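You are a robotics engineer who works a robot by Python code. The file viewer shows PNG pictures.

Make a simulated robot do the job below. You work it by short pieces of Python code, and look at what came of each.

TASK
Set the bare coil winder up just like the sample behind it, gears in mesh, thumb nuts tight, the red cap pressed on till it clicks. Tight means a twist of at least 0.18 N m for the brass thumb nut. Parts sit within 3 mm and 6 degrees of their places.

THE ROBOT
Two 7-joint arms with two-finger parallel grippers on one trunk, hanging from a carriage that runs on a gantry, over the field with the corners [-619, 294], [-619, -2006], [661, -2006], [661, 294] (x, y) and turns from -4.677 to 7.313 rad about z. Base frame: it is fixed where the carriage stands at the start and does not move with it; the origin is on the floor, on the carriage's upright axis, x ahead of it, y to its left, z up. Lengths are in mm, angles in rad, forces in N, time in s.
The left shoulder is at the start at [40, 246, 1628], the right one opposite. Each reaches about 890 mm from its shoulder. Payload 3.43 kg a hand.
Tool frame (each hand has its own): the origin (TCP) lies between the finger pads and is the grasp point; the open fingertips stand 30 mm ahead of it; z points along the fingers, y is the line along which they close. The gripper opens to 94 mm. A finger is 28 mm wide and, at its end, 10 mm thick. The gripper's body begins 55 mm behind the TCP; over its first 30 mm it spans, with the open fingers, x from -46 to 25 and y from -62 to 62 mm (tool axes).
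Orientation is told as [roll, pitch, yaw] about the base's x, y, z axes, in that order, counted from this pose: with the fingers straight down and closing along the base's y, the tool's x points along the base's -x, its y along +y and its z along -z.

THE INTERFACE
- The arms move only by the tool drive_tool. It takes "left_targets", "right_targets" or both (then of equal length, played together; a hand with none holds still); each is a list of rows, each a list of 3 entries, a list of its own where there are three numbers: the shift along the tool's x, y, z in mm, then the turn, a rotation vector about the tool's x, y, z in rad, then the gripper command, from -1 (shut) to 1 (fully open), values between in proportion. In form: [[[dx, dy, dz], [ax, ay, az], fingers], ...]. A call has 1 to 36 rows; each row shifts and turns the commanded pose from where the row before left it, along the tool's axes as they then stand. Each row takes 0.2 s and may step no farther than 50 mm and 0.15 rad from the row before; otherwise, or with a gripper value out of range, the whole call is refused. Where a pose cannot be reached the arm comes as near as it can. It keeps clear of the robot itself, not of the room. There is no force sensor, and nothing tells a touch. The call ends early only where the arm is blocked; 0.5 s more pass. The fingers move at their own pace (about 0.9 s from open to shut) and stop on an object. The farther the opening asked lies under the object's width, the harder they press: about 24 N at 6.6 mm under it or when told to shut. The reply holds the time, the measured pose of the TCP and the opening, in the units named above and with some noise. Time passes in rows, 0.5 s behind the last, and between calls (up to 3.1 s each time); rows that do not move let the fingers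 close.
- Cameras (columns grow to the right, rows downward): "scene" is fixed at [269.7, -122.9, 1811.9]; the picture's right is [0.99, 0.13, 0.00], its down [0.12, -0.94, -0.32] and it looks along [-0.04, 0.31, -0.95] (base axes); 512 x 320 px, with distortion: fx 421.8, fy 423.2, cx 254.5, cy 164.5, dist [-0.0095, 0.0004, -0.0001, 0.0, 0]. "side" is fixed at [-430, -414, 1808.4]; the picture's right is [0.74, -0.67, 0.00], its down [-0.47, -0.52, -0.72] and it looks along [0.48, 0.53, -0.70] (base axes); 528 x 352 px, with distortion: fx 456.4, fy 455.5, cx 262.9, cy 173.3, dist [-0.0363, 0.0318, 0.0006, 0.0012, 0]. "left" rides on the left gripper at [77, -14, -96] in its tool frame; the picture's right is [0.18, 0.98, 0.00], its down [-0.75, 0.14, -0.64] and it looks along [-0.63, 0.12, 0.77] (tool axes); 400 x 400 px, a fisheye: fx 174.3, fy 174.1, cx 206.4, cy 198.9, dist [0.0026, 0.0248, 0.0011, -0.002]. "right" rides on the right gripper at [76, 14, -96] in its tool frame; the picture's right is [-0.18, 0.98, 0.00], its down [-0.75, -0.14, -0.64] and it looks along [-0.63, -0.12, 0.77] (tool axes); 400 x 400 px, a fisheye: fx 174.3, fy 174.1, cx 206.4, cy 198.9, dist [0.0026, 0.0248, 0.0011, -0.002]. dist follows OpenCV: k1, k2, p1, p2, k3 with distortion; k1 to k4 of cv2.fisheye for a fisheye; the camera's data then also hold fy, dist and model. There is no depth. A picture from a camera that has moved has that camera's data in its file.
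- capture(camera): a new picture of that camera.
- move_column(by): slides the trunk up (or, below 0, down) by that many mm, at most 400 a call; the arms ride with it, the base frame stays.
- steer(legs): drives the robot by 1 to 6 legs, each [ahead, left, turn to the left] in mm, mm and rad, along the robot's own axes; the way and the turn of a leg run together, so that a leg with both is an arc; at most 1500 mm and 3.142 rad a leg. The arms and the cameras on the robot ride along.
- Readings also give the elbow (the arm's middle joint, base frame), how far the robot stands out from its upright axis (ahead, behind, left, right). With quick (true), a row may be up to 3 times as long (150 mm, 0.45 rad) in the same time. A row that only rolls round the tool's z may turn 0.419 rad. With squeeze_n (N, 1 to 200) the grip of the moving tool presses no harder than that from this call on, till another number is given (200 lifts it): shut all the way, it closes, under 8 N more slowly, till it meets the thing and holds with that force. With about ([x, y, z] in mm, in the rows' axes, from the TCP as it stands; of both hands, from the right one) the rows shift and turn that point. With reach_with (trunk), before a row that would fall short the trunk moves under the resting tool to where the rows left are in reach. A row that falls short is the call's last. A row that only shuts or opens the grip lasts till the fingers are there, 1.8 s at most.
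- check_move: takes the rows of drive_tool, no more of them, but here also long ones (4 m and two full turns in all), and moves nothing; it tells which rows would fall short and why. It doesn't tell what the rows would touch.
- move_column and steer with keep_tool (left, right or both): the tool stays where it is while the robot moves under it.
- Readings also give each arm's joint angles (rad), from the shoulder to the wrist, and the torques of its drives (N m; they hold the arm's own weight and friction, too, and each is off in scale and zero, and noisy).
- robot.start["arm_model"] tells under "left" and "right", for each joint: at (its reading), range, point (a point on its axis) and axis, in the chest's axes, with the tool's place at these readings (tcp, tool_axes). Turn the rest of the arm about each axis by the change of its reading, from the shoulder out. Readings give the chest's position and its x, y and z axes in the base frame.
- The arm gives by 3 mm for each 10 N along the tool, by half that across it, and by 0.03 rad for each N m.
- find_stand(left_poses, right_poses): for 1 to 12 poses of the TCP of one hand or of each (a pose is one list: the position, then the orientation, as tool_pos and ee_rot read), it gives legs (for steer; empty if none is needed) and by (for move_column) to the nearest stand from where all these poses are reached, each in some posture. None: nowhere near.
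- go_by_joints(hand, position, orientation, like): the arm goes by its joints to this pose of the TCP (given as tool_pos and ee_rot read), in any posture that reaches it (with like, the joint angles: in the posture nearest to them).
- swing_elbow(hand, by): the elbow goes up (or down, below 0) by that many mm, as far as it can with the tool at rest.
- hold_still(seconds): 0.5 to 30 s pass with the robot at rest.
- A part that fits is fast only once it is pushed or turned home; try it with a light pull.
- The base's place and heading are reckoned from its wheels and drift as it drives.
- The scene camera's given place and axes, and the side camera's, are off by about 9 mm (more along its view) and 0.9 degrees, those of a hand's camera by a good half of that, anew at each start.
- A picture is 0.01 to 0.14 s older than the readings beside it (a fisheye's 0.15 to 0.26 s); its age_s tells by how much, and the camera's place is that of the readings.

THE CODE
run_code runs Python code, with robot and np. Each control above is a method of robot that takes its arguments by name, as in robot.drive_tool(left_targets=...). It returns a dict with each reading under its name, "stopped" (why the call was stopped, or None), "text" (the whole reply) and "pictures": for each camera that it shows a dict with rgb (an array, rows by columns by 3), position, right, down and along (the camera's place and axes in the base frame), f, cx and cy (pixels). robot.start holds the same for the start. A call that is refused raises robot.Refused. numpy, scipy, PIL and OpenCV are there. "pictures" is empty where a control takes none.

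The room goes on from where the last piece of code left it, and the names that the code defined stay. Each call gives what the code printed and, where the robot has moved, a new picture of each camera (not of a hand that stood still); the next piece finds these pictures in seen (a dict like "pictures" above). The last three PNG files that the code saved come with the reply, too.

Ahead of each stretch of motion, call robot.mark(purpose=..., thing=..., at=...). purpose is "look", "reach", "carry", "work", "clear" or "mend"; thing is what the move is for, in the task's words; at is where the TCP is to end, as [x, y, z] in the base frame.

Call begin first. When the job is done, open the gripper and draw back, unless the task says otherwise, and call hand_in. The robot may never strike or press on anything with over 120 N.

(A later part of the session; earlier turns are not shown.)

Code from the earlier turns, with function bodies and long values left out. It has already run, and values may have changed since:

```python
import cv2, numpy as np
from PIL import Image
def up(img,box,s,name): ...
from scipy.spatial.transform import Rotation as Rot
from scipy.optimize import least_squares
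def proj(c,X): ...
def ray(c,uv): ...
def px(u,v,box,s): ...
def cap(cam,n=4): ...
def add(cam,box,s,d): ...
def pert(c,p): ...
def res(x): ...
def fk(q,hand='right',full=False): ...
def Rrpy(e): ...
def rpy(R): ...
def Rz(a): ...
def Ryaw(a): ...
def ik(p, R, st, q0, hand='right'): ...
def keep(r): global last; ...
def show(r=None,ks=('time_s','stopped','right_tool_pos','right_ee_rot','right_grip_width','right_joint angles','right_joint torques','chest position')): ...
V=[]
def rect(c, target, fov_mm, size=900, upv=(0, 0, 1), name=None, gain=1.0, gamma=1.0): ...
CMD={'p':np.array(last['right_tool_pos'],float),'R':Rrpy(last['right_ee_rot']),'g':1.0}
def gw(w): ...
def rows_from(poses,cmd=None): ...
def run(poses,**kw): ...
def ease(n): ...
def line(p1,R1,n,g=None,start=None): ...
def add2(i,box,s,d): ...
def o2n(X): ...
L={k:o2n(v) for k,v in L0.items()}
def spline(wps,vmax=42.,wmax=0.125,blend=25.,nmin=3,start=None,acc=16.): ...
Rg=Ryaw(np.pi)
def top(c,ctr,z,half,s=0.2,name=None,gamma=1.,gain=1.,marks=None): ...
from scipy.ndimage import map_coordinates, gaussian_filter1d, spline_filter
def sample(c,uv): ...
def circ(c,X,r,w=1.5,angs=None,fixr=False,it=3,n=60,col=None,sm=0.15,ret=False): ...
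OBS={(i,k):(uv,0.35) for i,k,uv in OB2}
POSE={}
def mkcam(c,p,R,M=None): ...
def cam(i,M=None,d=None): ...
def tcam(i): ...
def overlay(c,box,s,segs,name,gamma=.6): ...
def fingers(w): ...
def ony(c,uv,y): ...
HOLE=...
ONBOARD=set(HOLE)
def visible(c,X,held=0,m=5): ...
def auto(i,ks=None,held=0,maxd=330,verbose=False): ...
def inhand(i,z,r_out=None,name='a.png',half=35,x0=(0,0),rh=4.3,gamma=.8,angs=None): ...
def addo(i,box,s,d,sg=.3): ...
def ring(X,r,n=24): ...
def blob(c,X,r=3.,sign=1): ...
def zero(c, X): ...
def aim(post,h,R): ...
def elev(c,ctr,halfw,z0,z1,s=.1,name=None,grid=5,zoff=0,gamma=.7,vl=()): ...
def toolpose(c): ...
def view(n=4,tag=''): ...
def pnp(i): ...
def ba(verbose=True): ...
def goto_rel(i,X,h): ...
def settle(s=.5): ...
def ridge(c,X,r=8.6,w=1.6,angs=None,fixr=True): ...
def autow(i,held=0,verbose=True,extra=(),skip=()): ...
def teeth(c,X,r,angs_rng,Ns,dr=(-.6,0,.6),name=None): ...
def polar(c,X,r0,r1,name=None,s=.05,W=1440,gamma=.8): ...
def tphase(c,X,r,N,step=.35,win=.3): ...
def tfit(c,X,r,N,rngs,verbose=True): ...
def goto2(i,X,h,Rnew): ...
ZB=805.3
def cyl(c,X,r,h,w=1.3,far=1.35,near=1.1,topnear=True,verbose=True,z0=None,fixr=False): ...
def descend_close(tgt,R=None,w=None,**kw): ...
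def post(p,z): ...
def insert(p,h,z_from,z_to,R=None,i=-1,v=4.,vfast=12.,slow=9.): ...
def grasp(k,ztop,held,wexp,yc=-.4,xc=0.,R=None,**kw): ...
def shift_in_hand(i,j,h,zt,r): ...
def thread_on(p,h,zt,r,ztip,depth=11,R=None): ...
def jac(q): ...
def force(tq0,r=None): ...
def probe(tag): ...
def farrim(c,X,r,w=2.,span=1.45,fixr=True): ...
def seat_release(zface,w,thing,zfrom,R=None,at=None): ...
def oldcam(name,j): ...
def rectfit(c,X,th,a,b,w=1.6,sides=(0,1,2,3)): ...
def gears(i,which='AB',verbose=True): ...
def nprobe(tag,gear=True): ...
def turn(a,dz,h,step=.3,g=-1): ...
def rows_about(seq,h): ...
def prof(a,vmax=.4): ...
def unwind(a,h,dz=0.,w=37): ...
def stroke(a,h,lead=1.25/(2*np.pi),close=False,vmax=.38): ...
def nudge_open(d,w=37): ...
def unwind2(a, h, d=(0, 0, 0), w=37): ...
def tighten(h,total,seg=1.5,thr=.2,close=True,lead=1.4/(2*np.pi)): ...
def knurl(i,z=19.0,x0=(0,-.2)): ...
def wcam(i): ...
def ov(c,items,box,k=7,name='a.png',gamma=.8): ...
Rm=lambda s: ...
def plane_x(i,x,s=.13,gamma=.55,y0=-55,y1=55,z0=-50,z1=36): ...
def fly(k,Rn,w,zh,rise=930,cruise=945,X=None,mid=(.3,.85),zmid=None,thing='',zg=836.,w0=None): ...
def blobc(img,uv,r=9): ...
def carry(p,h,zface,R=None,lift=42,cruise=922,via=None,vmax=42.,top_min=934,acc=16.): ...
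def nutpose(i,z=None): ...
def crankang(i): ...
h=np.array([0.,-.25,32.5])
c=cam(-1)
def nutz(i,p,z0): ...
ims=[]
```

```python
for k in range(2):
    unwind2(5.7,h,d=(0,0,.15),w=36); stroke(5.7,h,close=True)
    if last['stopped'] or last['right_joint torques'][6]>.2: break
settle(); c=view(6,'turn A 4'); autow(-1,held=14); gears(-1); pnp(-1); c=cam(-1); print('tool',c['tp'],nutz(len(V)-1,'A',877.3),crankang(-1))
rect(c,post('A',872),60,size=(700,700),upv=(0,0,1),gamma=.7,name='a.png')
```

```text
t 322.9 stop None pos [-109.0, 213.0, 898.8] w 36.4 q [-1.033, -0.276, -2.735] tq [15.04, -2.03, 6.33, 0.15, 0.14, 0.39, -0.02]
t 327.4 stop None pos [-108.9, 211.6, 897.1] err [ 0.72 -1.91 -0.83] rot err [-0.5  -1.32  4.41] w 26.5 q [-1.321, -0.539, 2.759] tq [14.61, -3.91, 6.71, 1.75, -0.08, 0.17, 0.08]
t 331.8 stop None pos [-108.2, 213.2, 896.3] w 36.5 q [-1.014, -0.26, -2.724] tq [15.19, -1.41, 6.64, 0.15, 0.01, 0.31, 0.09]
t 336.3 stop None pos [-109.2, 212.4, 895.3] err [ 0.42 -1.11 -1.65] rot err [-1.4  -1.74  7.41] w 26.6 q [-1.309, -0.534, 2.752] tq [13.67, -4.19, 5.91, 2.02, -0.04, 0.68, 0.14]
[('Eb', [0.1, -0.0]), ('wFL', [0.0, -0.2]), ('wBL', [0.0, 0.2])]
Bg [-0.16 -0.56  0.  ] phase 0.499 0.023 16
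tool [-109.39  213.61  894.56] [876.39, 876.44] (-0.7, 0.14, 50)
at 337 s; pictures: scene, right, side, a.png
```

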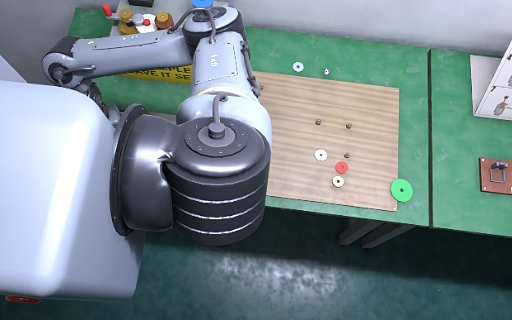

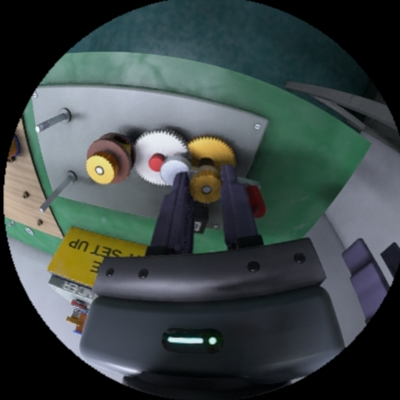

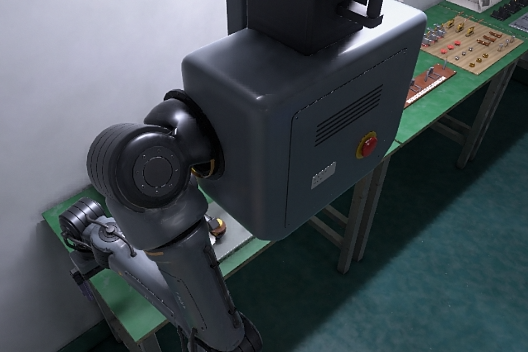

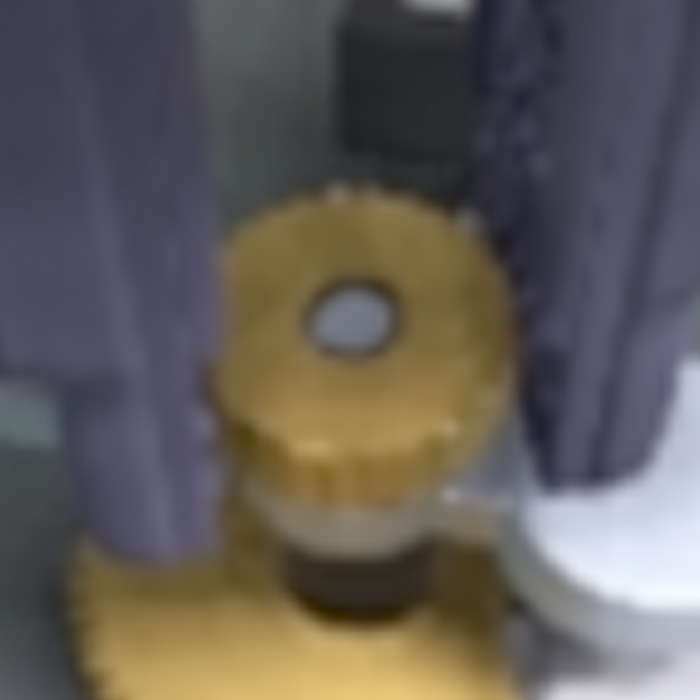

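```python
print(last['right_joint torques'],last['right_grip_width'],knurl(len(V)-1,z=18.2))
for k in range(3):
    r=rows_about([(0,.06,-1)],h)
    if r['right_joint torques'][6]>.29: break
c=view(6,'twist A'); print(knurl(len(V)-1,z=18.2))
ims=[]
for i in (len(V)-2,len(V)-1):
    autow(i,held=14,verbose=False); gears(i,verbose=False); pnp(i)
    ims.append(top(cam(i),post('A',0),876.3,24,.08,gamma=.7))
Image.fromarray(np.hstack(ims)).save('a.png'); print(crankang(-1))
```

```text
[13.83, -5.12, 6.04, 2.2, -0.21, 0.72, 0.05] 26.6 (array([ 0.3, -0.2, 18.2]), np.float64(0.016), 'tool phase 0.18', 'world phase 0.71', 'yaw -1.146')
t 337.3 stop None pos [-109.1, 212.4, 895.3] err [ 0.53 -1.12 -1.65] rot err [ 2.23 -0.21 12.41] w 26.6 q [-1.316, -0.545, 2.806] tq [13.47, -4.35, 6.31, 2.4, -0.34, 0.64, 0.07]
t 337.9 stop None pos [-109.1, 212.4, 895.3] err [ 0.53 -1.13 -1.65] rot err [2.55 1.86 8.41] w 26.6 q [-1.325, -0.557, 2.864] tq [13.32, -4.95, 6.65, 2.36, -0.14, 0.71, 0.07]
t 338.5 stop None pos [-109.1, 212.5, 895.3] err [ 0.54 -1.05 -1.65] rot err [-2.91 -0.74  7.41] w 26.6 q [-1.333, -0.559, 2.915] tq [13.88, -4.64, 6.65, 1.97, 0.01, 0.39, 0.08]
(array([ 0.01, -0.2 , 18.2 ]), np.float64(0.007), 'tool phase 0.14', 'world phase 0.96', 'yaw -1.326')
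(-3.2, 0.05, 42)
at 338 s; pictures: scene, right, side, a.png
```

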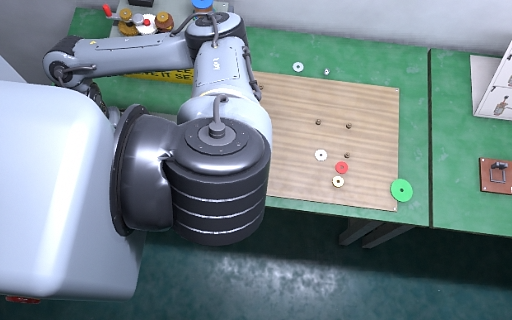

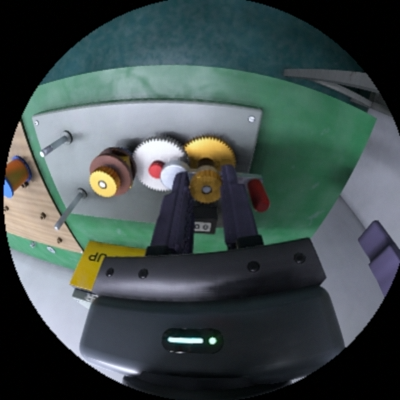

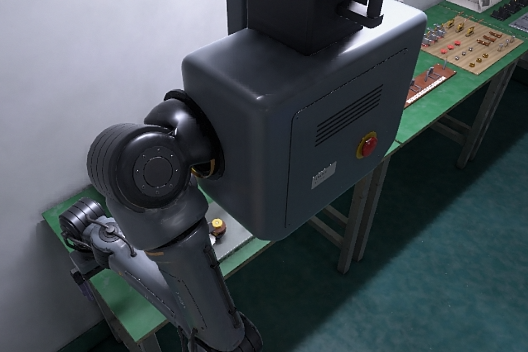

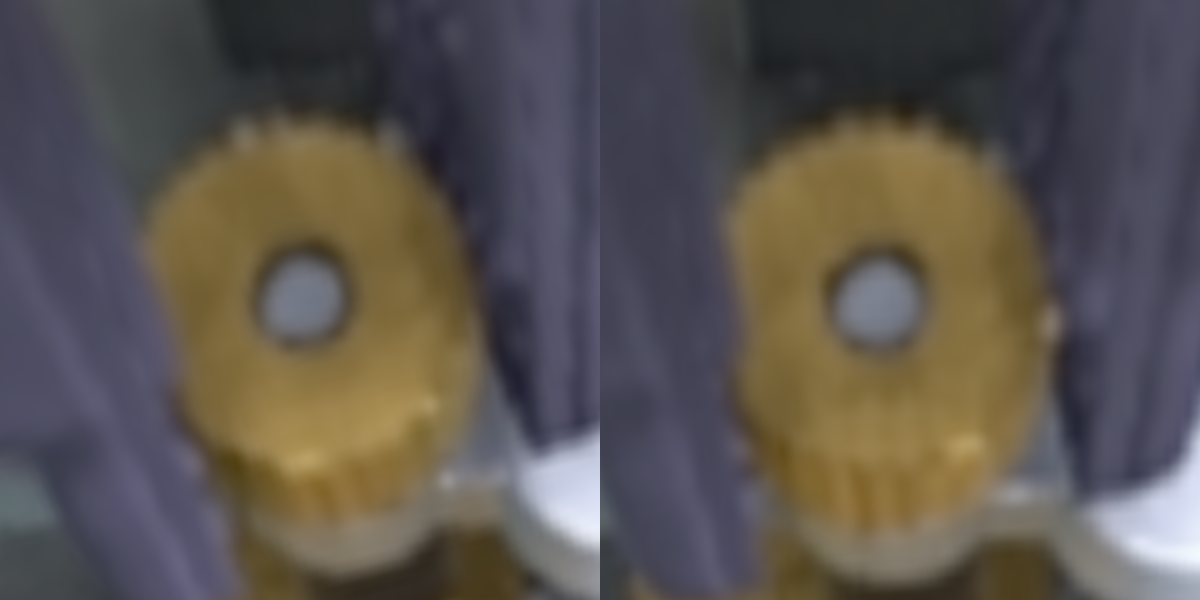

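```python
c=view(10,'twist A b'); autow(-1,held=14); gears(-1); pnp(-1); c=cam(-1); print(c['tp'],crankang(-1),nutz(len(V)-1,'A',876.3))
ims=[]
for i in (len(V)-3,len(V)-1):
    ims.append(top(cam(i),post('A',0)+[0,0,0],863,(62,28),.11,gamma=.7,marks=[(*post('A',0)[:2],11),(*(post('A',0)+[27.2,0,0])[:2],13),(*(post('A',0)+[-43,0,0])[:2],6)]))
Image.fromarray(np.vstack(ims)).save('a.png')
```

```text
[('z3', [-0.7, -0.1])]
[-111.23  212.46  895.87] (-3.1, 0.06, 42) [876.3, 876.83]
at 338 s; pictures: a.png
```

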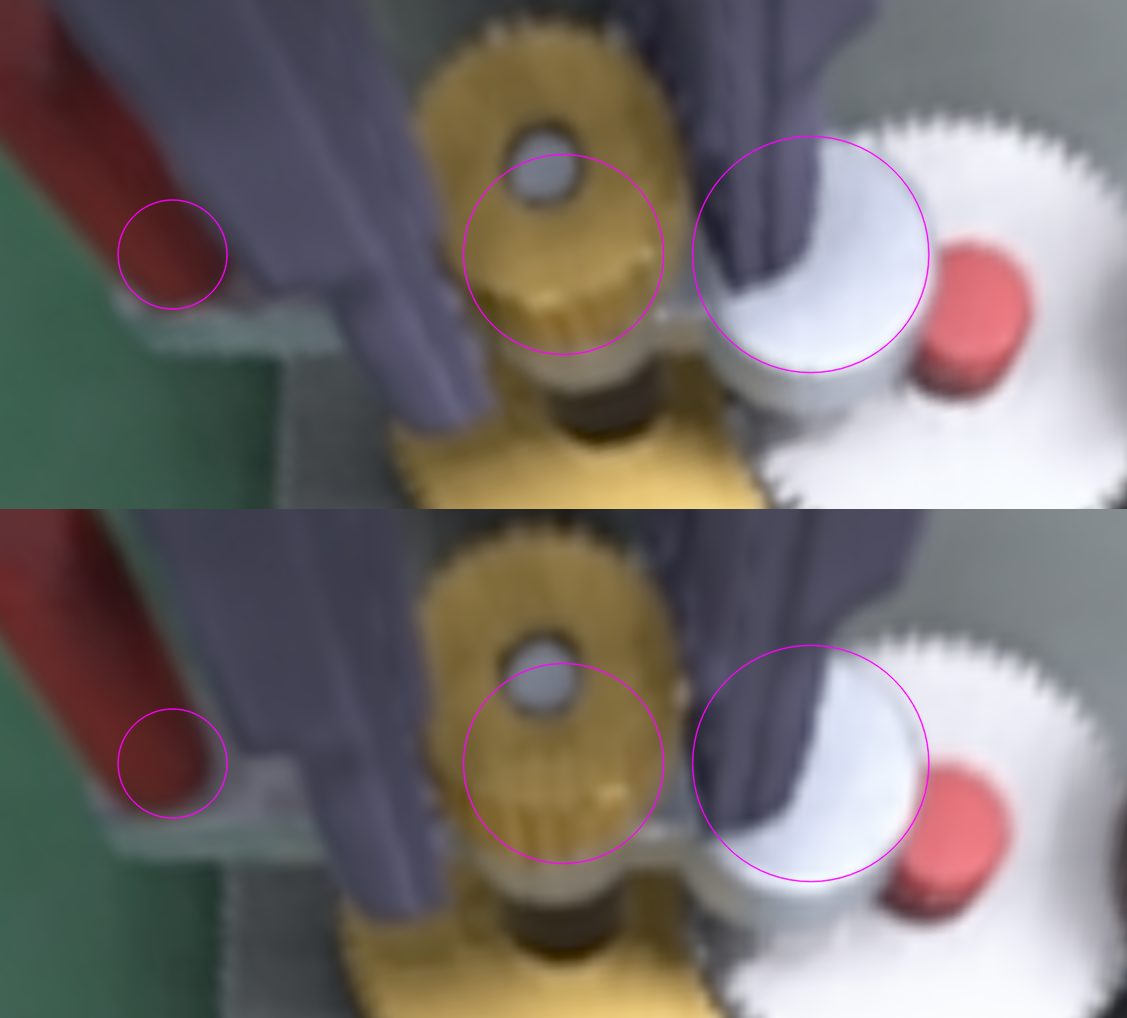

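```python
for key in [k for k in OBS if k[0]>=len(V)-2]: OBS.pop(key)
unwind2(3.6,h,d=(0,0,.2),w=36)
stroke(1.2,h,close=True,lead=1.5/2/np.pi)
def acheck(tag):
    settle(); c=view(6,tag); autow(-1,held=14,verbose=False); gears(-1,verbose=False); pnp(-1); c=cam(-1); i=len(V)-1
    print('   ',[k[1] for k in OBS if k[0]==i],'tool',c['tp'],'nut top',nutz(i,'A',876.2),'crank',crankang(-1),'tq7',last['right_joint torques'][6],'w',last['right_grip_width'])
    top(c,post('A',0),863,(62,40),.11,'a.png',gamma=.7,marks=[(*post('A',0)[:2],11),(*(post('A',0)+[27.2,0,0])[:2],13),(*(post('A',0)+[-43,0,0])[:2],6)])
acheck('turn A 5')
```

```text
t 342.0 stop None pos [-109.5, 212.2, 894.6] w 35.7 q [-1.087, -0.318, -0.504] tq [14.62, -2.06, 6.22, 0.09, 0.08, 0.17, 0.1]
t 344.0 stop None pos [-109.6, 212.1, 894.2] err [-0.43 -1.39 -2.66] rot err [-1.9  -3.52  3.59] w 27.0 q [-1.269, -0.485, 0.569] tq [14.77, -3.74, 6.98, 1.25, -0.12, 0.04, 0.04]
    ['Eb', 'wBL', 'z0', 'z1', 'z2', 'z3'] tool [-109.2   213.37  895.09] nut top [876.32, 875.52] crank (2.0, 0.15, 56) tq7 -0.08 w 27.0
at 345 s; pictures: scene, right, side, a.png
```

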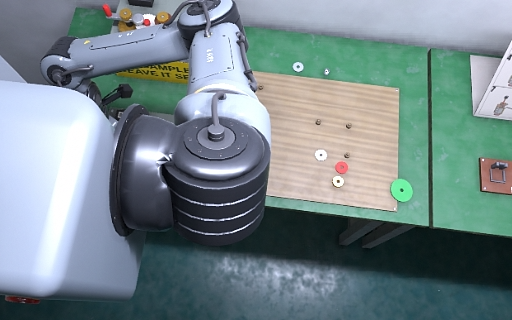

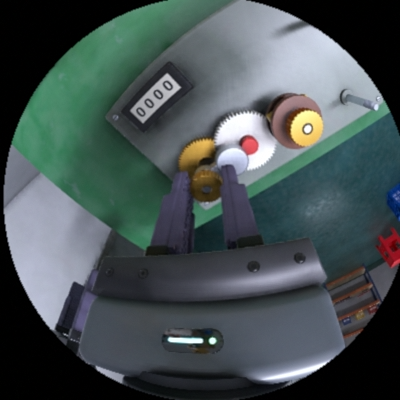

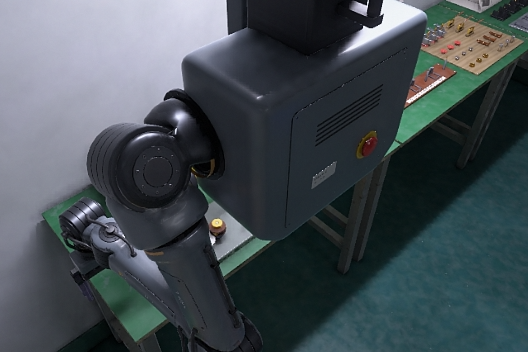

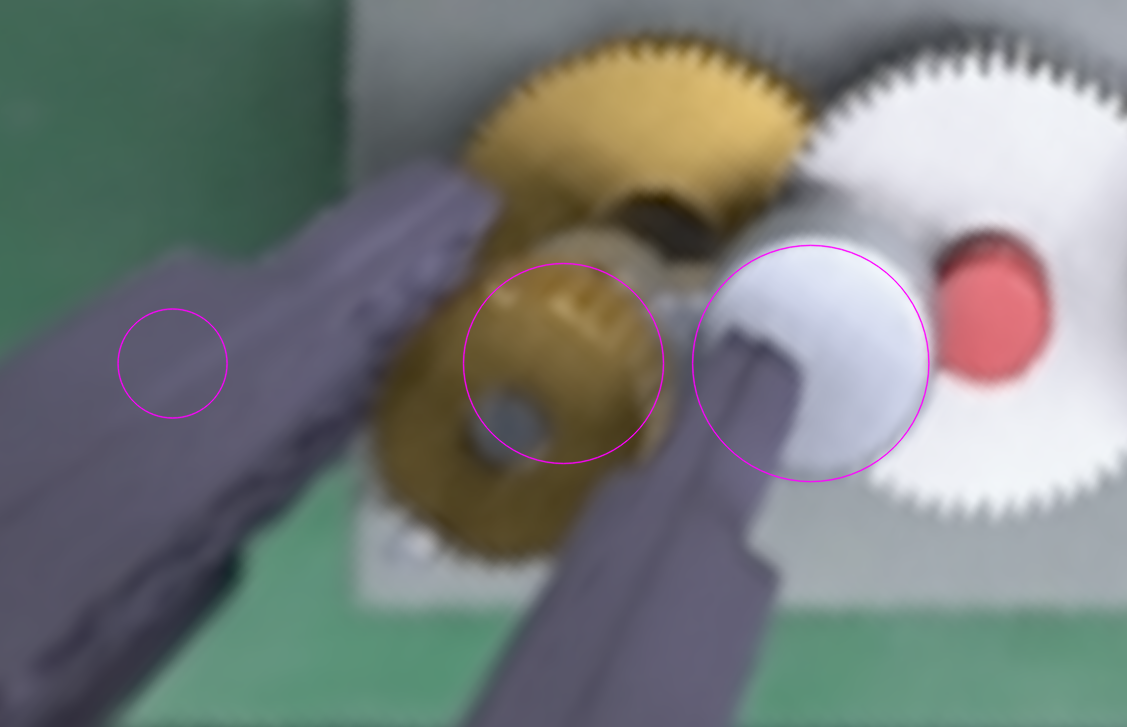

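```python
for k in range(3):
    stroke(.7,h,lead=1.0/2/np.pi)
    if last['right_joint torques'][6]>.15 or abs(last['right_grip_width']-27.0)>.25: break
acheck('turn A 6')
```

```text
t 345.5 stop None pos [-109.5, 212.2, 894.1] err [-0.2  -1.18 -2.65] rot err [-2.23  0.19  9.59] w 27.0 q [-1.265, -0.483, 1.262] tq [14.57, -3.45, 6.9, 1.24, -0.11, 0.1, 0.07]
t 346.5 stop None pos [-109.6, 212.9, 895.4] err [-0.13 -0.47 -1.24] rot err [-2.85  0.95  6.41] w 27.0 q [-1.264, -0.483, 1.965] tq [14.64, -4.09, 6.93, 1.09, -0.23, 0.14, 0.09]
t 347.4 stop None pos [-109.6, 212.9, 895.3] err [ 0.01 -0.58 -1.23] rot err [-1.9   1.19  6.41] w 27.0 q [-1.311, -0.538, 2.632] tq [14.41, -4.18, 6.76, 1.49, -0.05, 0.21, 0.08]
    ['Db', 'Eb', 'wFL', 'wBL'] tool [-109.68  213.11  894.92] nut top [876.7, 876.32] crank (-0.0, 0.11, 52) tq7 0.01 w 27.0
at 348 s; pictures: scene, right, side, a.png
```

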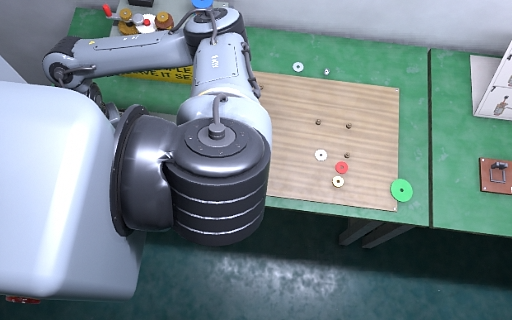

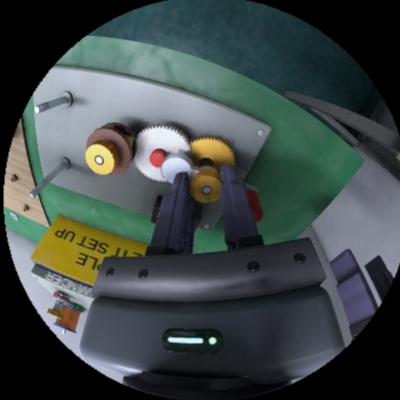

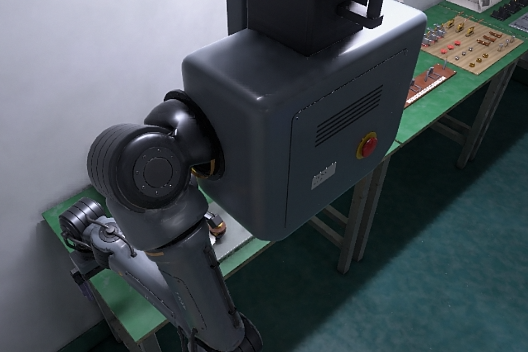

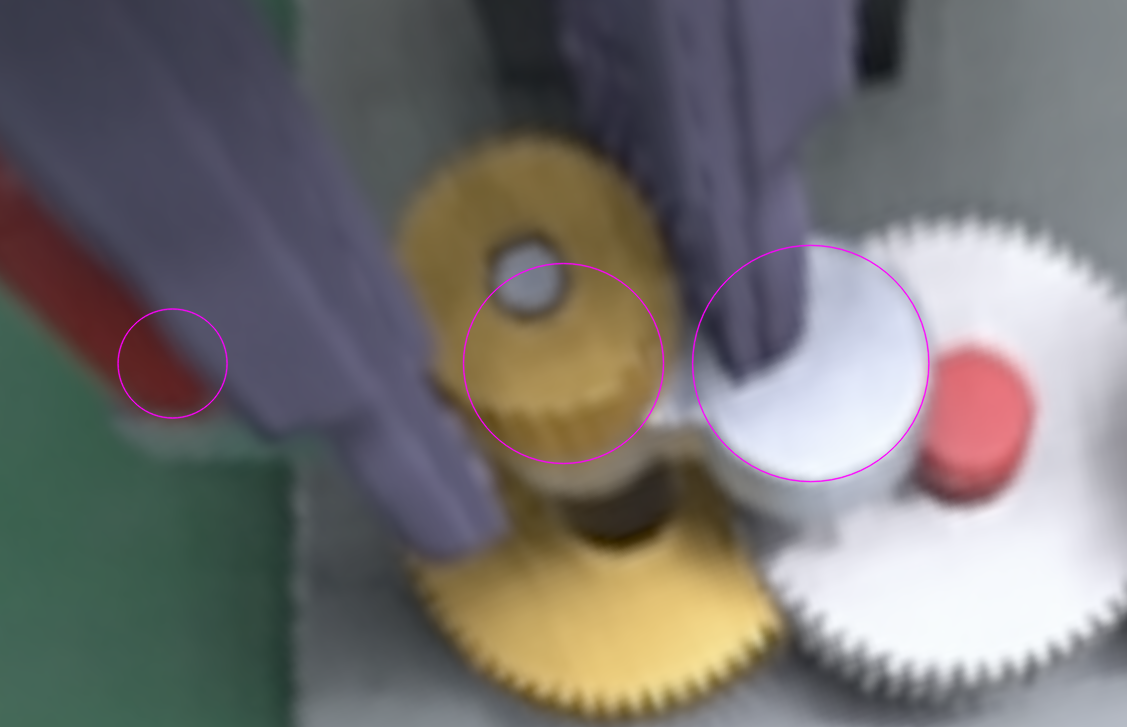

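```python
ims=[]
idx=[i for i in range(len(V)) if V[i]['tag'] in ('turn A settled','turn A 2','turn A 4','turn A 5','turn A 6','regrip C3')]
for i in idx:
    ct=tcam(i); im=top(ct,(0,-.2),19,7,.04,gamma=.6); cv2.putText(im,V[i]['tag'],(5,15),0,.5,(255,255,255),1); ims.append(im)
Image.fromarray(np.vstack([np.hstack(ims[:3]),np.hstack(ims[3:6])])).save('a.png')
```

```text
at 348 s; pictures: a.png
```

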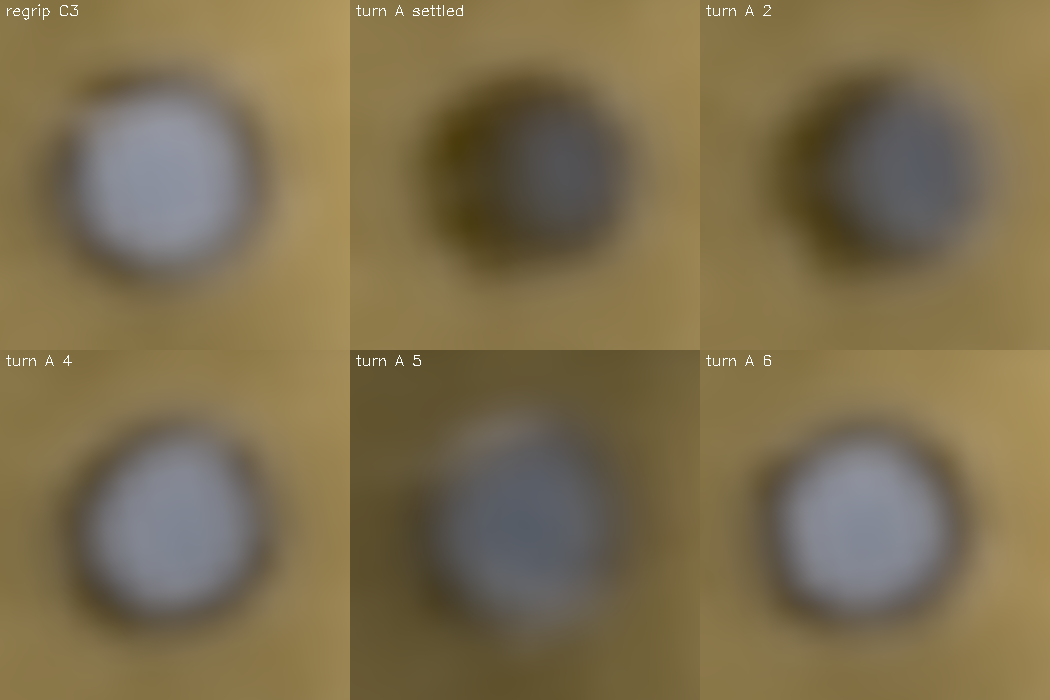

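```python
unwind2(3.2,h,d=(0,0,.3),w=36)
stroke(.5,h,close=True,lead=.8/2/np.pi); w0=last['right_grip_width']
for k in range(4):
    if last['right_joint torques'][6]>.16 or abs(last['right_grip_width']-w0)>.25: break
    stroke(.45,h,lead=.8/2/np.pi)
acheck('turn A 7')
```

```text
t 351.0 stop None pos [-109.3, 212.7, 895.0] w 35.8 q [-1.07, -0.309, -0.396] tq [16.04, -1.37, 6.71, 0.46, 0.03, 0.16, 0.08]
t 353.0 stop None pos [-109.7, 213.3, 894.9] err [-0.56 -0.34 -1.86] rot err [-0.99 -0.11  7.59] w 26.8 q [-1.152, -0.38, 0.045] tq [15.83, -3.69, 7.22, 1.11, -0.1, 0.34, 0.07]
t 354.0 stop None pos [-109.7, 212.6, 895.3] err [-0.54 -0.92 -1.41] rot err [ 1.55 -1.62  6.59] w 27.0 q [-1.223, -0.445, 0.45] tq [15.42, -3.42, 7.52, 1.45, -0.04, 0.2, 0.16]
t 355.1 stop None pos [-109.6, 212.6, 895.5] err [-0.38 -0.83 -1.15] rot err [ 0.72  2.12 11.59] w 26.9 q [-1.251, -0.473, 0.878] tq [14.45, -2.85, 6.73, 1.37, -0.29, 0.42, 0.22]
    ['Eb', 'wBL', 'z0', 'z1', 'z2', 'z3', 'Bg'] tool [-109.06  213.19  895.75] nut top [874.75, 874.97] crank (1.6, 0.16, 57) tq7 0.12 w 26.9
at 356 s; pictures: scene, right, side, a.png
```

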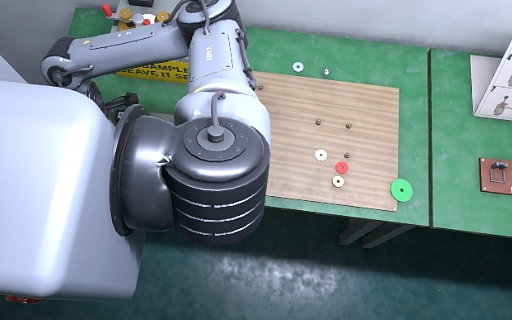

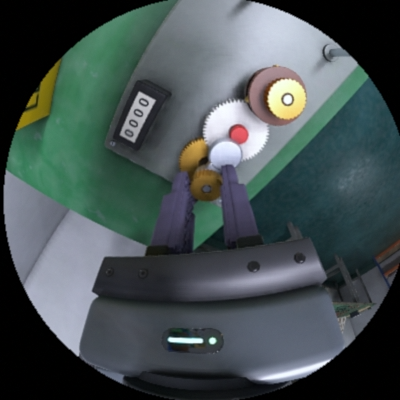

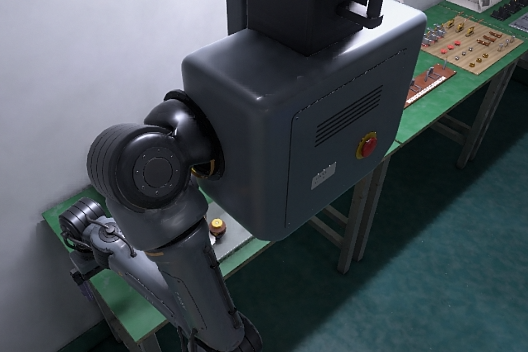

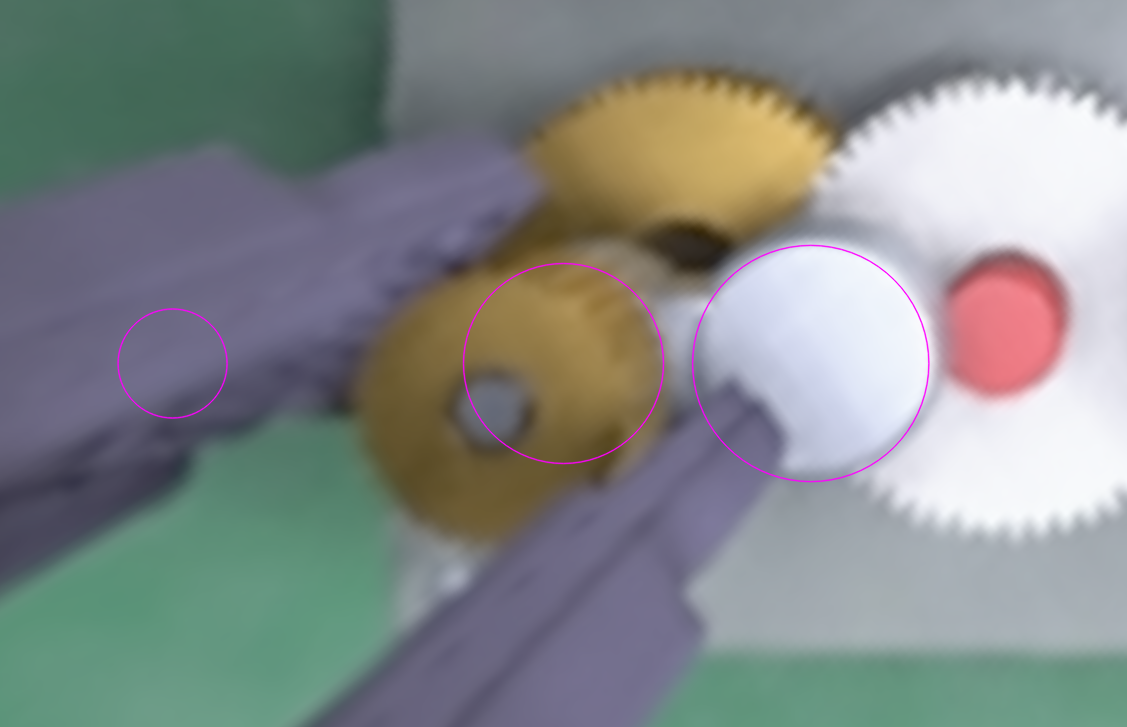

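```python
def final_twist(h,nmax=16,step=.045,thr=.30):
    tq=[]
    for k in range(nmax):
        if last['right_joint angles'][6]>2.93: break
        r=rows_about([(0,step,-1)],h); tq.append(r['right_joint torques'][6])
        if tq[-1]>thr: break
    return tq
print(final_twist(h))
acheck('twist A final')
```

```text
t 356.6 stop None pos [-109.7, 212.6, 895.5] err [-0.47 -0.82 -1.15] rot err [-1.34  1.48 14.59] w 27.0 q [-1.257, -0.478, 0.913] tq [14.21, -1.95, 5.49, 1.06, -0.39, 0.27, 0.17]
t 357.1 stop None pos [-109.3, 212.9, 895.4] err [-0.06 -0.52 -1.25] rot err [-1.65  5.12 17.59] w 27.1 q [-1.26, -0.483, 0.949] tq [14.1, -3.89, 6.22, 0.79, 0.1, 0.15, 0.24]
t 357.6 stop None pos [-109.3, 212.9, 895.3] err [-0.06 -0.51 -1.35] rot err [-1.81  2.39 15.59] w 27.1 q [-1.267, -0.49, 0.993] tq [14.29, -3.09, 6.34, 0.8, -0.03, 0.1, 0.21]
t 358.1 stop None pos [-109.2, 213.0, 895.1] err [ 0.05 -0.4  -1.55] rot err [ 0.26  1.39 12.59] w 26.8 q [-1.253, -0.473, 1.051] tq [14.39, -3.55, 6.89, 1.17, -0.05, 0.23, 0.23]
t 358.5 stop None pos [-109.2, 213.0, 895.1] err [ 0.06 -0.4  -1.55] rot err [-1.38  0.32 16.59] w 26.8 q [-1.258, -0.48, 1.087] tq [14.69, -3.59, 6.9, 1.18, -0.15, 0.21, 0.17]
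t 359.0 stop None pos [-106.9, 212.4, 895.3] err [ 2.37 -0.99 -1.35] rot err [ 0.39  1.36 10.59] w 26.6 q [-1.265, -0.487, 1.134] tq [14.5, -3.62, 6.94, 1.15, -0.14, 0.14, 0.12]
t 359.4 stop None pos [-106.9, 212.3, 895.4] err [ 2.38 -1.09 -1.25] rot err [-1.34  2.68 11.59] w 26.5 q [-1.271, -0.494, 1.173] tq [14.58, -3.9, 6.87, 1.39, -0.12, 0.18, 0.14]
t 359.8 stop None pos [-107.0, 212.3, 895.2] err [ 2.29 -1.08 -1.45] rot err [-0.32  3.15 16.59] w 26.5 q [-1.251, -0.476, 1.222] tq [14.87, -3.73, 6.23, 1.18, 0.33, 0.17, 0.25]
t 360.2 stop None pos [-107.1, 212.2, 895.1] err [ 2.2  -1.18 -1.55] rot err [-1.67  1.49 20.59] w 26.3 q [-1.257, -0.483, 1.26] tq [14.19, -3.03, 6.34, 0.7, 0.07, 0.1, 0.36]
[0.17, 0.24, 0.21, 0.23, 0.17, 0.12, 0.14, 0.25, 0.36]
    ['wBL', 'z0', 'z1', 'z2', 'z3'] tool [-108.6   213.    895.65] nut top [876.3, 875.77] crank (0.6, 0.15, 61) tq7 0.38 w 26.2
at 361 s; pictures: scene, right, side, a.png
```

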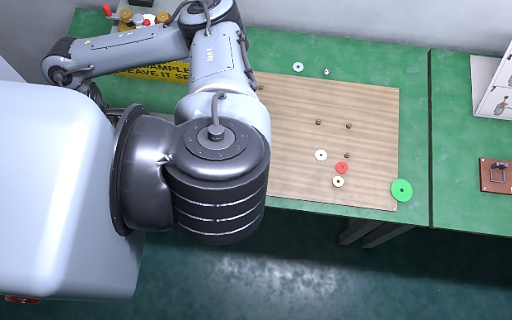

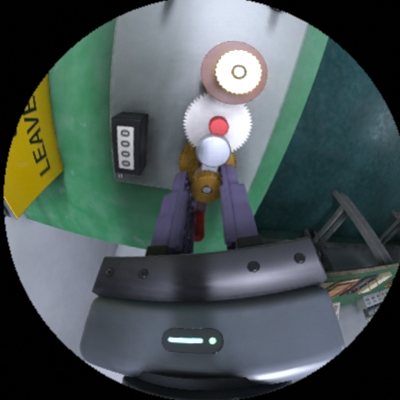

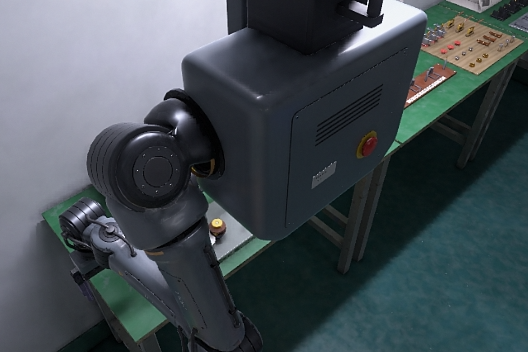

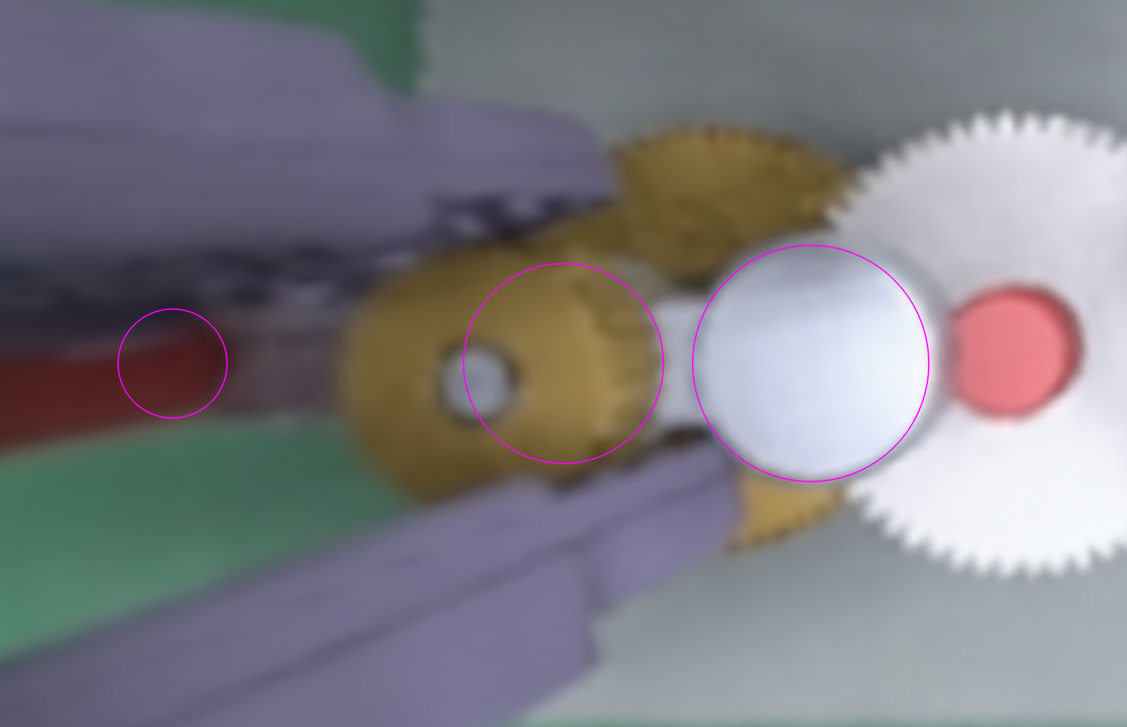

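```python
X=L['green']; print(X,HOLE['green']); cand=[]
for i in range(len(V)):
    c=cam(i); d=X-c['position']; D=np.linalg.norm(d)
    if D<300 and visible(c,X,0,2): cand.append((i,V[i]['tag'],round(D),round(-d[2]/D,2),c['position'].round(0).tolist()))
for x in cand: print(x)
ims=[]
for i in [x[0] for x in cand][:12]:
    im=top(cam(i),(608,199),808,42,.28); cv2.putText(im,str(i),(5,15),0,.5,(255,255,255),1); ims.append(im)
while len(ims)%4: ims.append(0*ims[0])
Image.fromarray(np.vstack([np.hstack(ims[k:k+4]) for k in range(0,len(ims),4)])).save('a.png')
```

```text
[609.4  198.68 808.43] 4.3
(22, 'hover blue', 160, np.float64(0.98), [613.0, 170.0, 966.0])
(23, 'grasp blue', 125, np.float64(0.97), [613.0, 170.0, 930.0])
(37, 'hover cap', 201, np.float64(0.77), [611.0, 327.0, 963.0])
(92, 'hover spL', 173, np.float64(0.95), [585.0, 248.0, 972.0])
(93, 'grasp spL', 138, np.float64(0.92), [584.0, 247.0, 936.0])
(102, 'hover nut3', 240, np.float64(0.66), [440.0, 264.0, 966.0])
(103, 'grasp nut3', 219, np.float64(0.56), [440.0, 264.0, 930.0])
(105, 'hover nut3 again', 245, np.float64(0.63), [431.0, 262.0, 964.0])
(106, 'grasp nut3', 228, np.float64(0.54), [429.0, 263.0, 932.0])
(107, 'lift nut3', 237, np.float64(0.59), [428.0, 262.0, 947.0])
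(108, 'lift nut3 b', 237, np.float64(0.59), [428.0, 262.0, 947.0])
at 361 s; pictures: a.png
```

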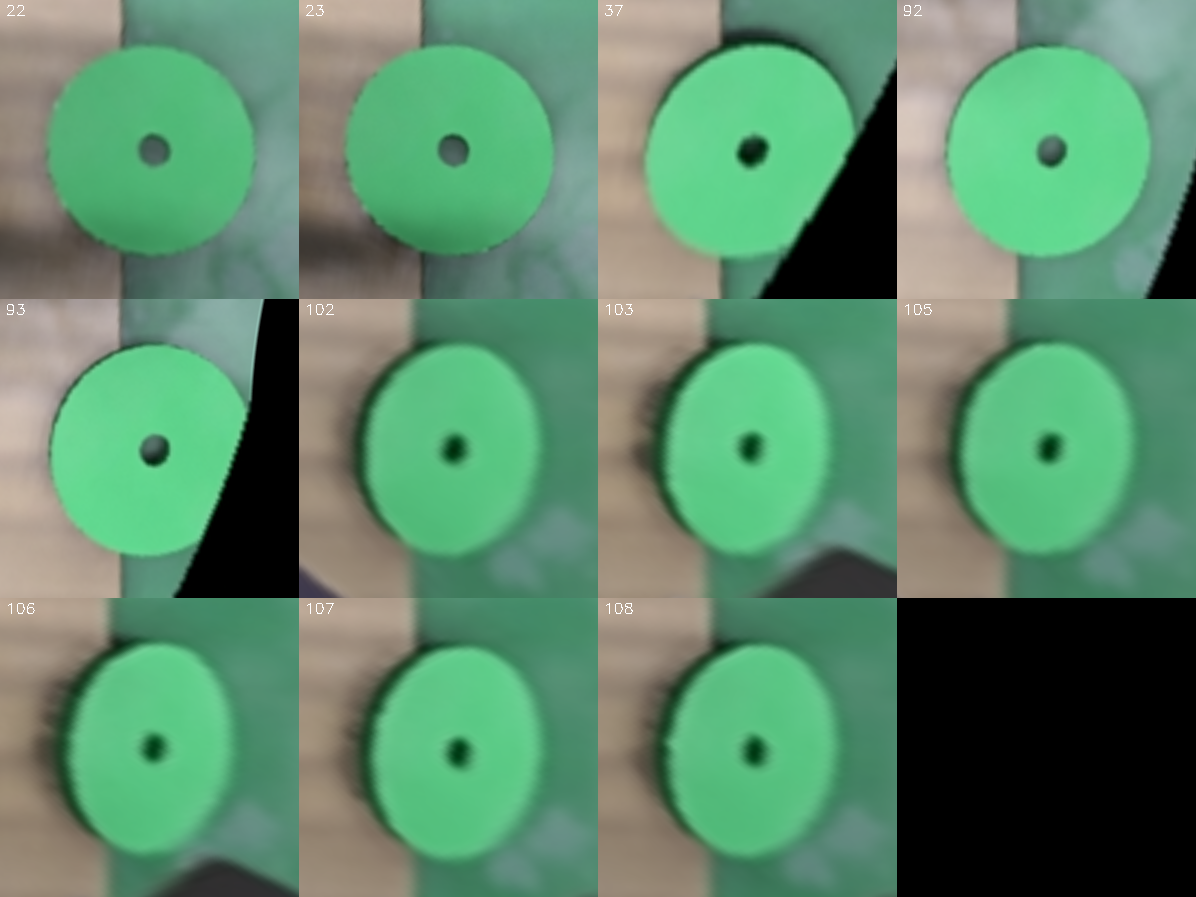

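```python
def discframe(p): return Rot.from_rotvec([p[3],p[4],0]).as_matrix()
def discfit(idx,p,it=4,w=2.5,rh=4.3,held=0,cams=None,verbose=True,prior=None):
    p=np.array(p,float); a=np.linspace(0,2*np.pi,72,endpoint=False)
    for k in range(it):
        F=discframe(p); e=np.cos(a)[:,None]*F[:,0]+np.sin(a)[:,None]*F[:,1]; ob=[]
        for n_,i in enumerate(idx):
            c=cam(i) if cams is None else cams[n_]
            for kind,r,ww in (('r',p[5],w),('h',rh,1.5)):
                rr=r+np.arange(-ww-.5,ww+.501,.05); pts=p[:3]+e[:,None]*rr[None,:,None]; uv=proj(c,pts.reshape(-1,3)); I=sample(c,uv).reshape(len(a),-1,3)
                g=-gaussian_filter1d(I[...,1],4,axis=1,order=1,mode='nearest')[:,10:-10]*(1 if kind=='r' else -1); j=g.argmax(1); ok=(j>0)&(j<g.shape[1]-1)&(g.max(1)>.3*np.median(g.max(1)))
                if cams is None: ok&=np.array([visible(c,q,held,1) for q in pts[:,-1]])
                if ok.sum()>8: ob.append((c,kind,ray(c,uv.reshape(len(a),-1,2)[np.arange(len(a)),j+10][ok])))
        def f(q):
            n=discframe(q)[:,2]; out=[]
            for c,kind,d in ob:
                t=((q[:3]-c['position'])@n)/(d@n); out.append(np.linalg.norm(c['position']+d*t[:,None]-q[:3],axis=1)-(q[5] if kind=='r' else rh))
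            if prior is not None: out.append((q-prior[0])*prior[1])
            return np.concatenate(out)
        s=least_squares(f,p,loss='cauchy',f_scale=.3); p=s.x; w=max(1.3,w*.7)
    if verbose: print('disc',p.round(3).tolist(),round(float(np.median(np.abs(s.fun))),3),len(s.fun))
    return p
pg=discfit([22,23,37,92,93,102,105],[609.4,198.7,808.4,0,.15,29.3])
pg=discfit([22,23,37,92,93,102,105],pg); discfit([22,23,92,93],pg); discfit([22,102,103,105,106],pg)
F=discframe(pg); print('low edge top',pg[:3]+F[:,0]*pg[5],'high edge top',pg[:3]-F[:,0]*pg[5], 'ZB',ZB)
print({k:v for k,v in L.items() if k[0]=='b' or k in('w2','spring','spool')})
```

```text
disc [609.417, 198.69, 808.174, -0.009, 0.155, 29.21] 0.152 926
disc [609.417, 198.689, 808.173, -0.008, 0.155, 29.211] 0.151 926
disc [609.38, 198.702, 808.579, -0.008, 0.157, 29.094] 0.1 545
disc [609.336, 198.903, 807.824, -0.005, 0.149, 29.215] 0.349 705
low edge top [638.28 198.67 803.65] high edge top [580.56 198.71 812.69] ZB 805.3
{'blue': array([531.18, 185.06, 818.6 ]), 'brass': array([387.83, 190.08, 815.53]), 'brownA': array([195.8 , 404.01, 809.81]), 'brownB': array([330.85, 311.85, 810.2 ]), 'spool': array([216.48, 240.96, 857.53]), 'spring': array([398.55, 507.37, 814.34]), 'w2': array([321.23, 517.84, 803.39])}
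at 361 s; pictures: none, as the robot has not moved
```

```python
robot.mark(purpose='clear',thing='thumb nut on the crank post',at=[-109.3,213.1,935.])
run([(CMD['p'],CMD['R'],gw(37))])
c=view(4,'released nutA')
L['green']=pg[:3].copy(); ONBOARD.discard('green')
Rt=discframe(pg)@Rg; n=discframe(pg)[:,2]; ph=pg[:3]+n*(26+36)
ps=fly('green',Rt,72,ph[2],rise=936,cruise=945,X=ph,w0=37)
print(len(ps),robot.check_move(right_targets=rows_from(ps))['text'])
robot.mark(purpose='reach',thing='green felt disc',at=[float(x) for x in pg[:3]+n*26])
run(ps); settle(); c=view(8,'hover green'); c=cam(-1); print(c['tp'],c['tR'][:,2])
print(auto(-1,verbose=True))
pgn=discfit([len(V)-1],pg,prior=(pg,np.array([0,0,0,50,50,5])))
top(c,pg[:2],808.2,50,.11,'a.png',marks=[(*pg[:2],4.3)])
```

```text
t 361.5 stop None pos [-108.0, 212.7, 894.8] err [ 1.3  -0.68 -1.85] rot err(mrad) [-1.29  0.57  5.59] w 37.3 q7 1.271 tq [14.53, -3.64, 6.74, 1.63, -0.09, 0.18, 0.08]
21 every row is in reach
t 366.1 stop None pos [620.1, 203.7, 868.1] err [ 1.09  4.49 -1.32] rot err(mrad) [ 2.52  2.6  10.86] w 72.4 q7 -0.045 tq [8.2, 14.26, 3.39, -2.86, 0.01, 0.31, 0.02]
[619.69 203.5  868.81] [-0.15 -0.01 -0.99]
[]
disc [605.595, 198.985, 801.979, 0.003, 0.16, 30.683] 0.103 138
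at 367 s; pictures: scene, right, side, a.png
```

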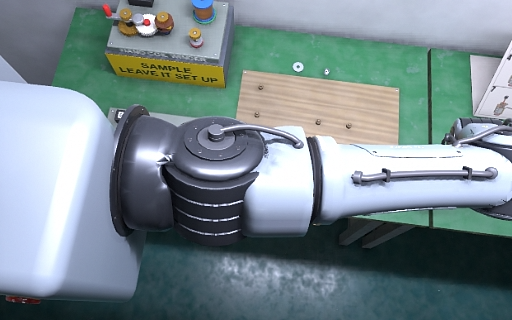

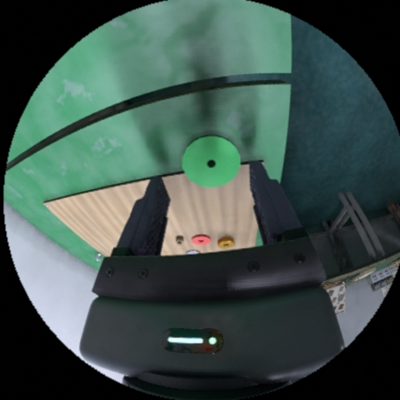

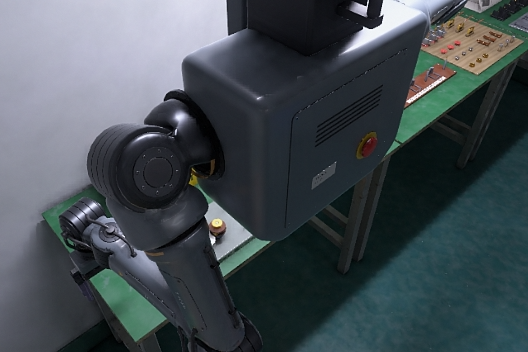

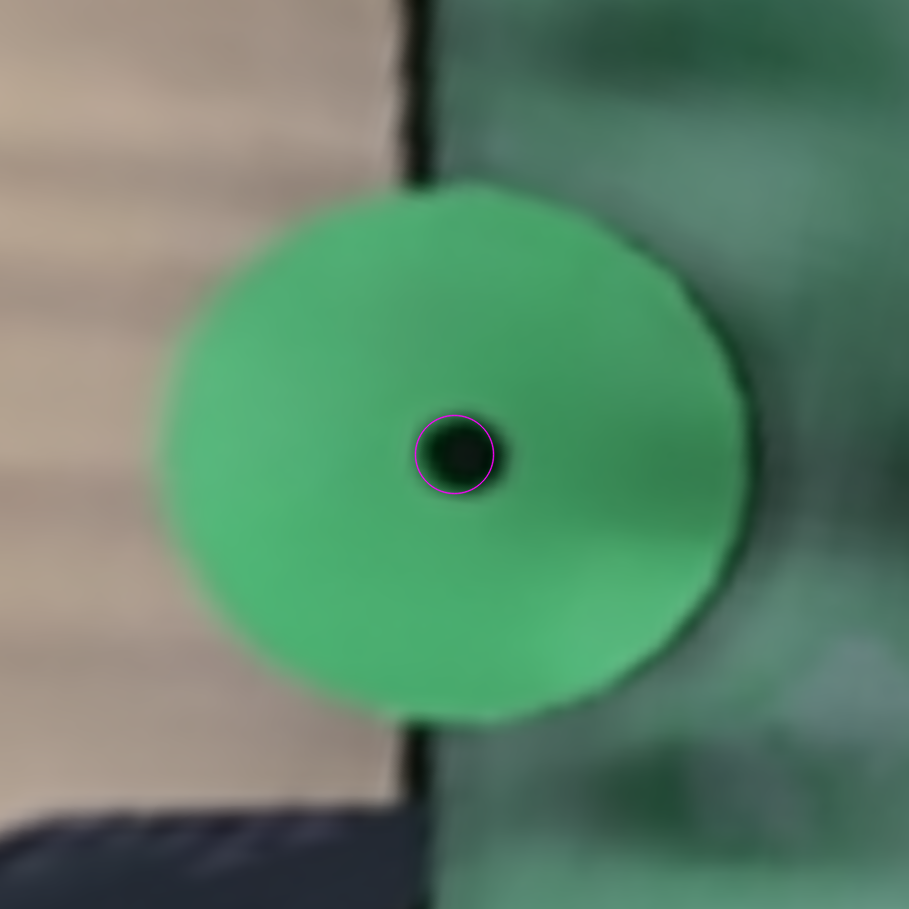

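```python
i=len(V)-1
def dfit(i,p,r=29.15,rh=4.45): 
    p=np.array(p,float); p[5]=r
    return discfit([i],p,rh=rh,prior=(p,np.array([0,0,0,100,100,1000])),it=5)
pgn=dfit(i,pg); c=cam(i); print('in tool',c['tR'].T@(pgn[:3]-c['tp']))
Xg=.65*pgn[:3]+.35*pg[:3]
tgt=goto2(i,Xg,[0,-.3,26.4],Rt); print(tgt,CMD['p'])
tgt[1]+=1.5
p0=CMD['p'].copy(); mid=tgt+n*18
run(spline([(mid,Rt,gw(72)),(tgt,Rt,gw(72))],vmax=12,acc=6,blend=10)); settle(); c=view(8,'at green'); i=len(V)-1
pgn=dfit(i,pg); c=cam(i); print('in tool',c['tR'].T@(pgn[:3]-c['tp']),c['tp'])
rect(tcam(i),[0,0,25],110,size=(900,700),upv=(1,0,0),gamma=.7,name='a.png')
```

```text
disc [611.079, 198.527, 809.465, -0.007, 0.156, 29.15] 0.255 138
in tool [ 0.62  4.52 60.  ]
[613.9  194.2  835.71] [619.01 199.21 869.42]
t 367.9 stop None pos [613.6, 199.2, 835.3] err [-0.3   3.5  -0.41] rot err(mrad) [ 4.5   1.62 12.55] w 72.4 q7 0.019 tq [8.7, 16.9, 2.81, -3.24, 0.19, 0.12, 0.05]
disc [609.94, 197.961, 809.642, -0.007, 0.158, 29.15] 0.251 134
in tool [ 0.09  1.79 26.1 ] [613.88 199.92 835.43]
at 368 s; pictures: scene, right, side, a.png
```

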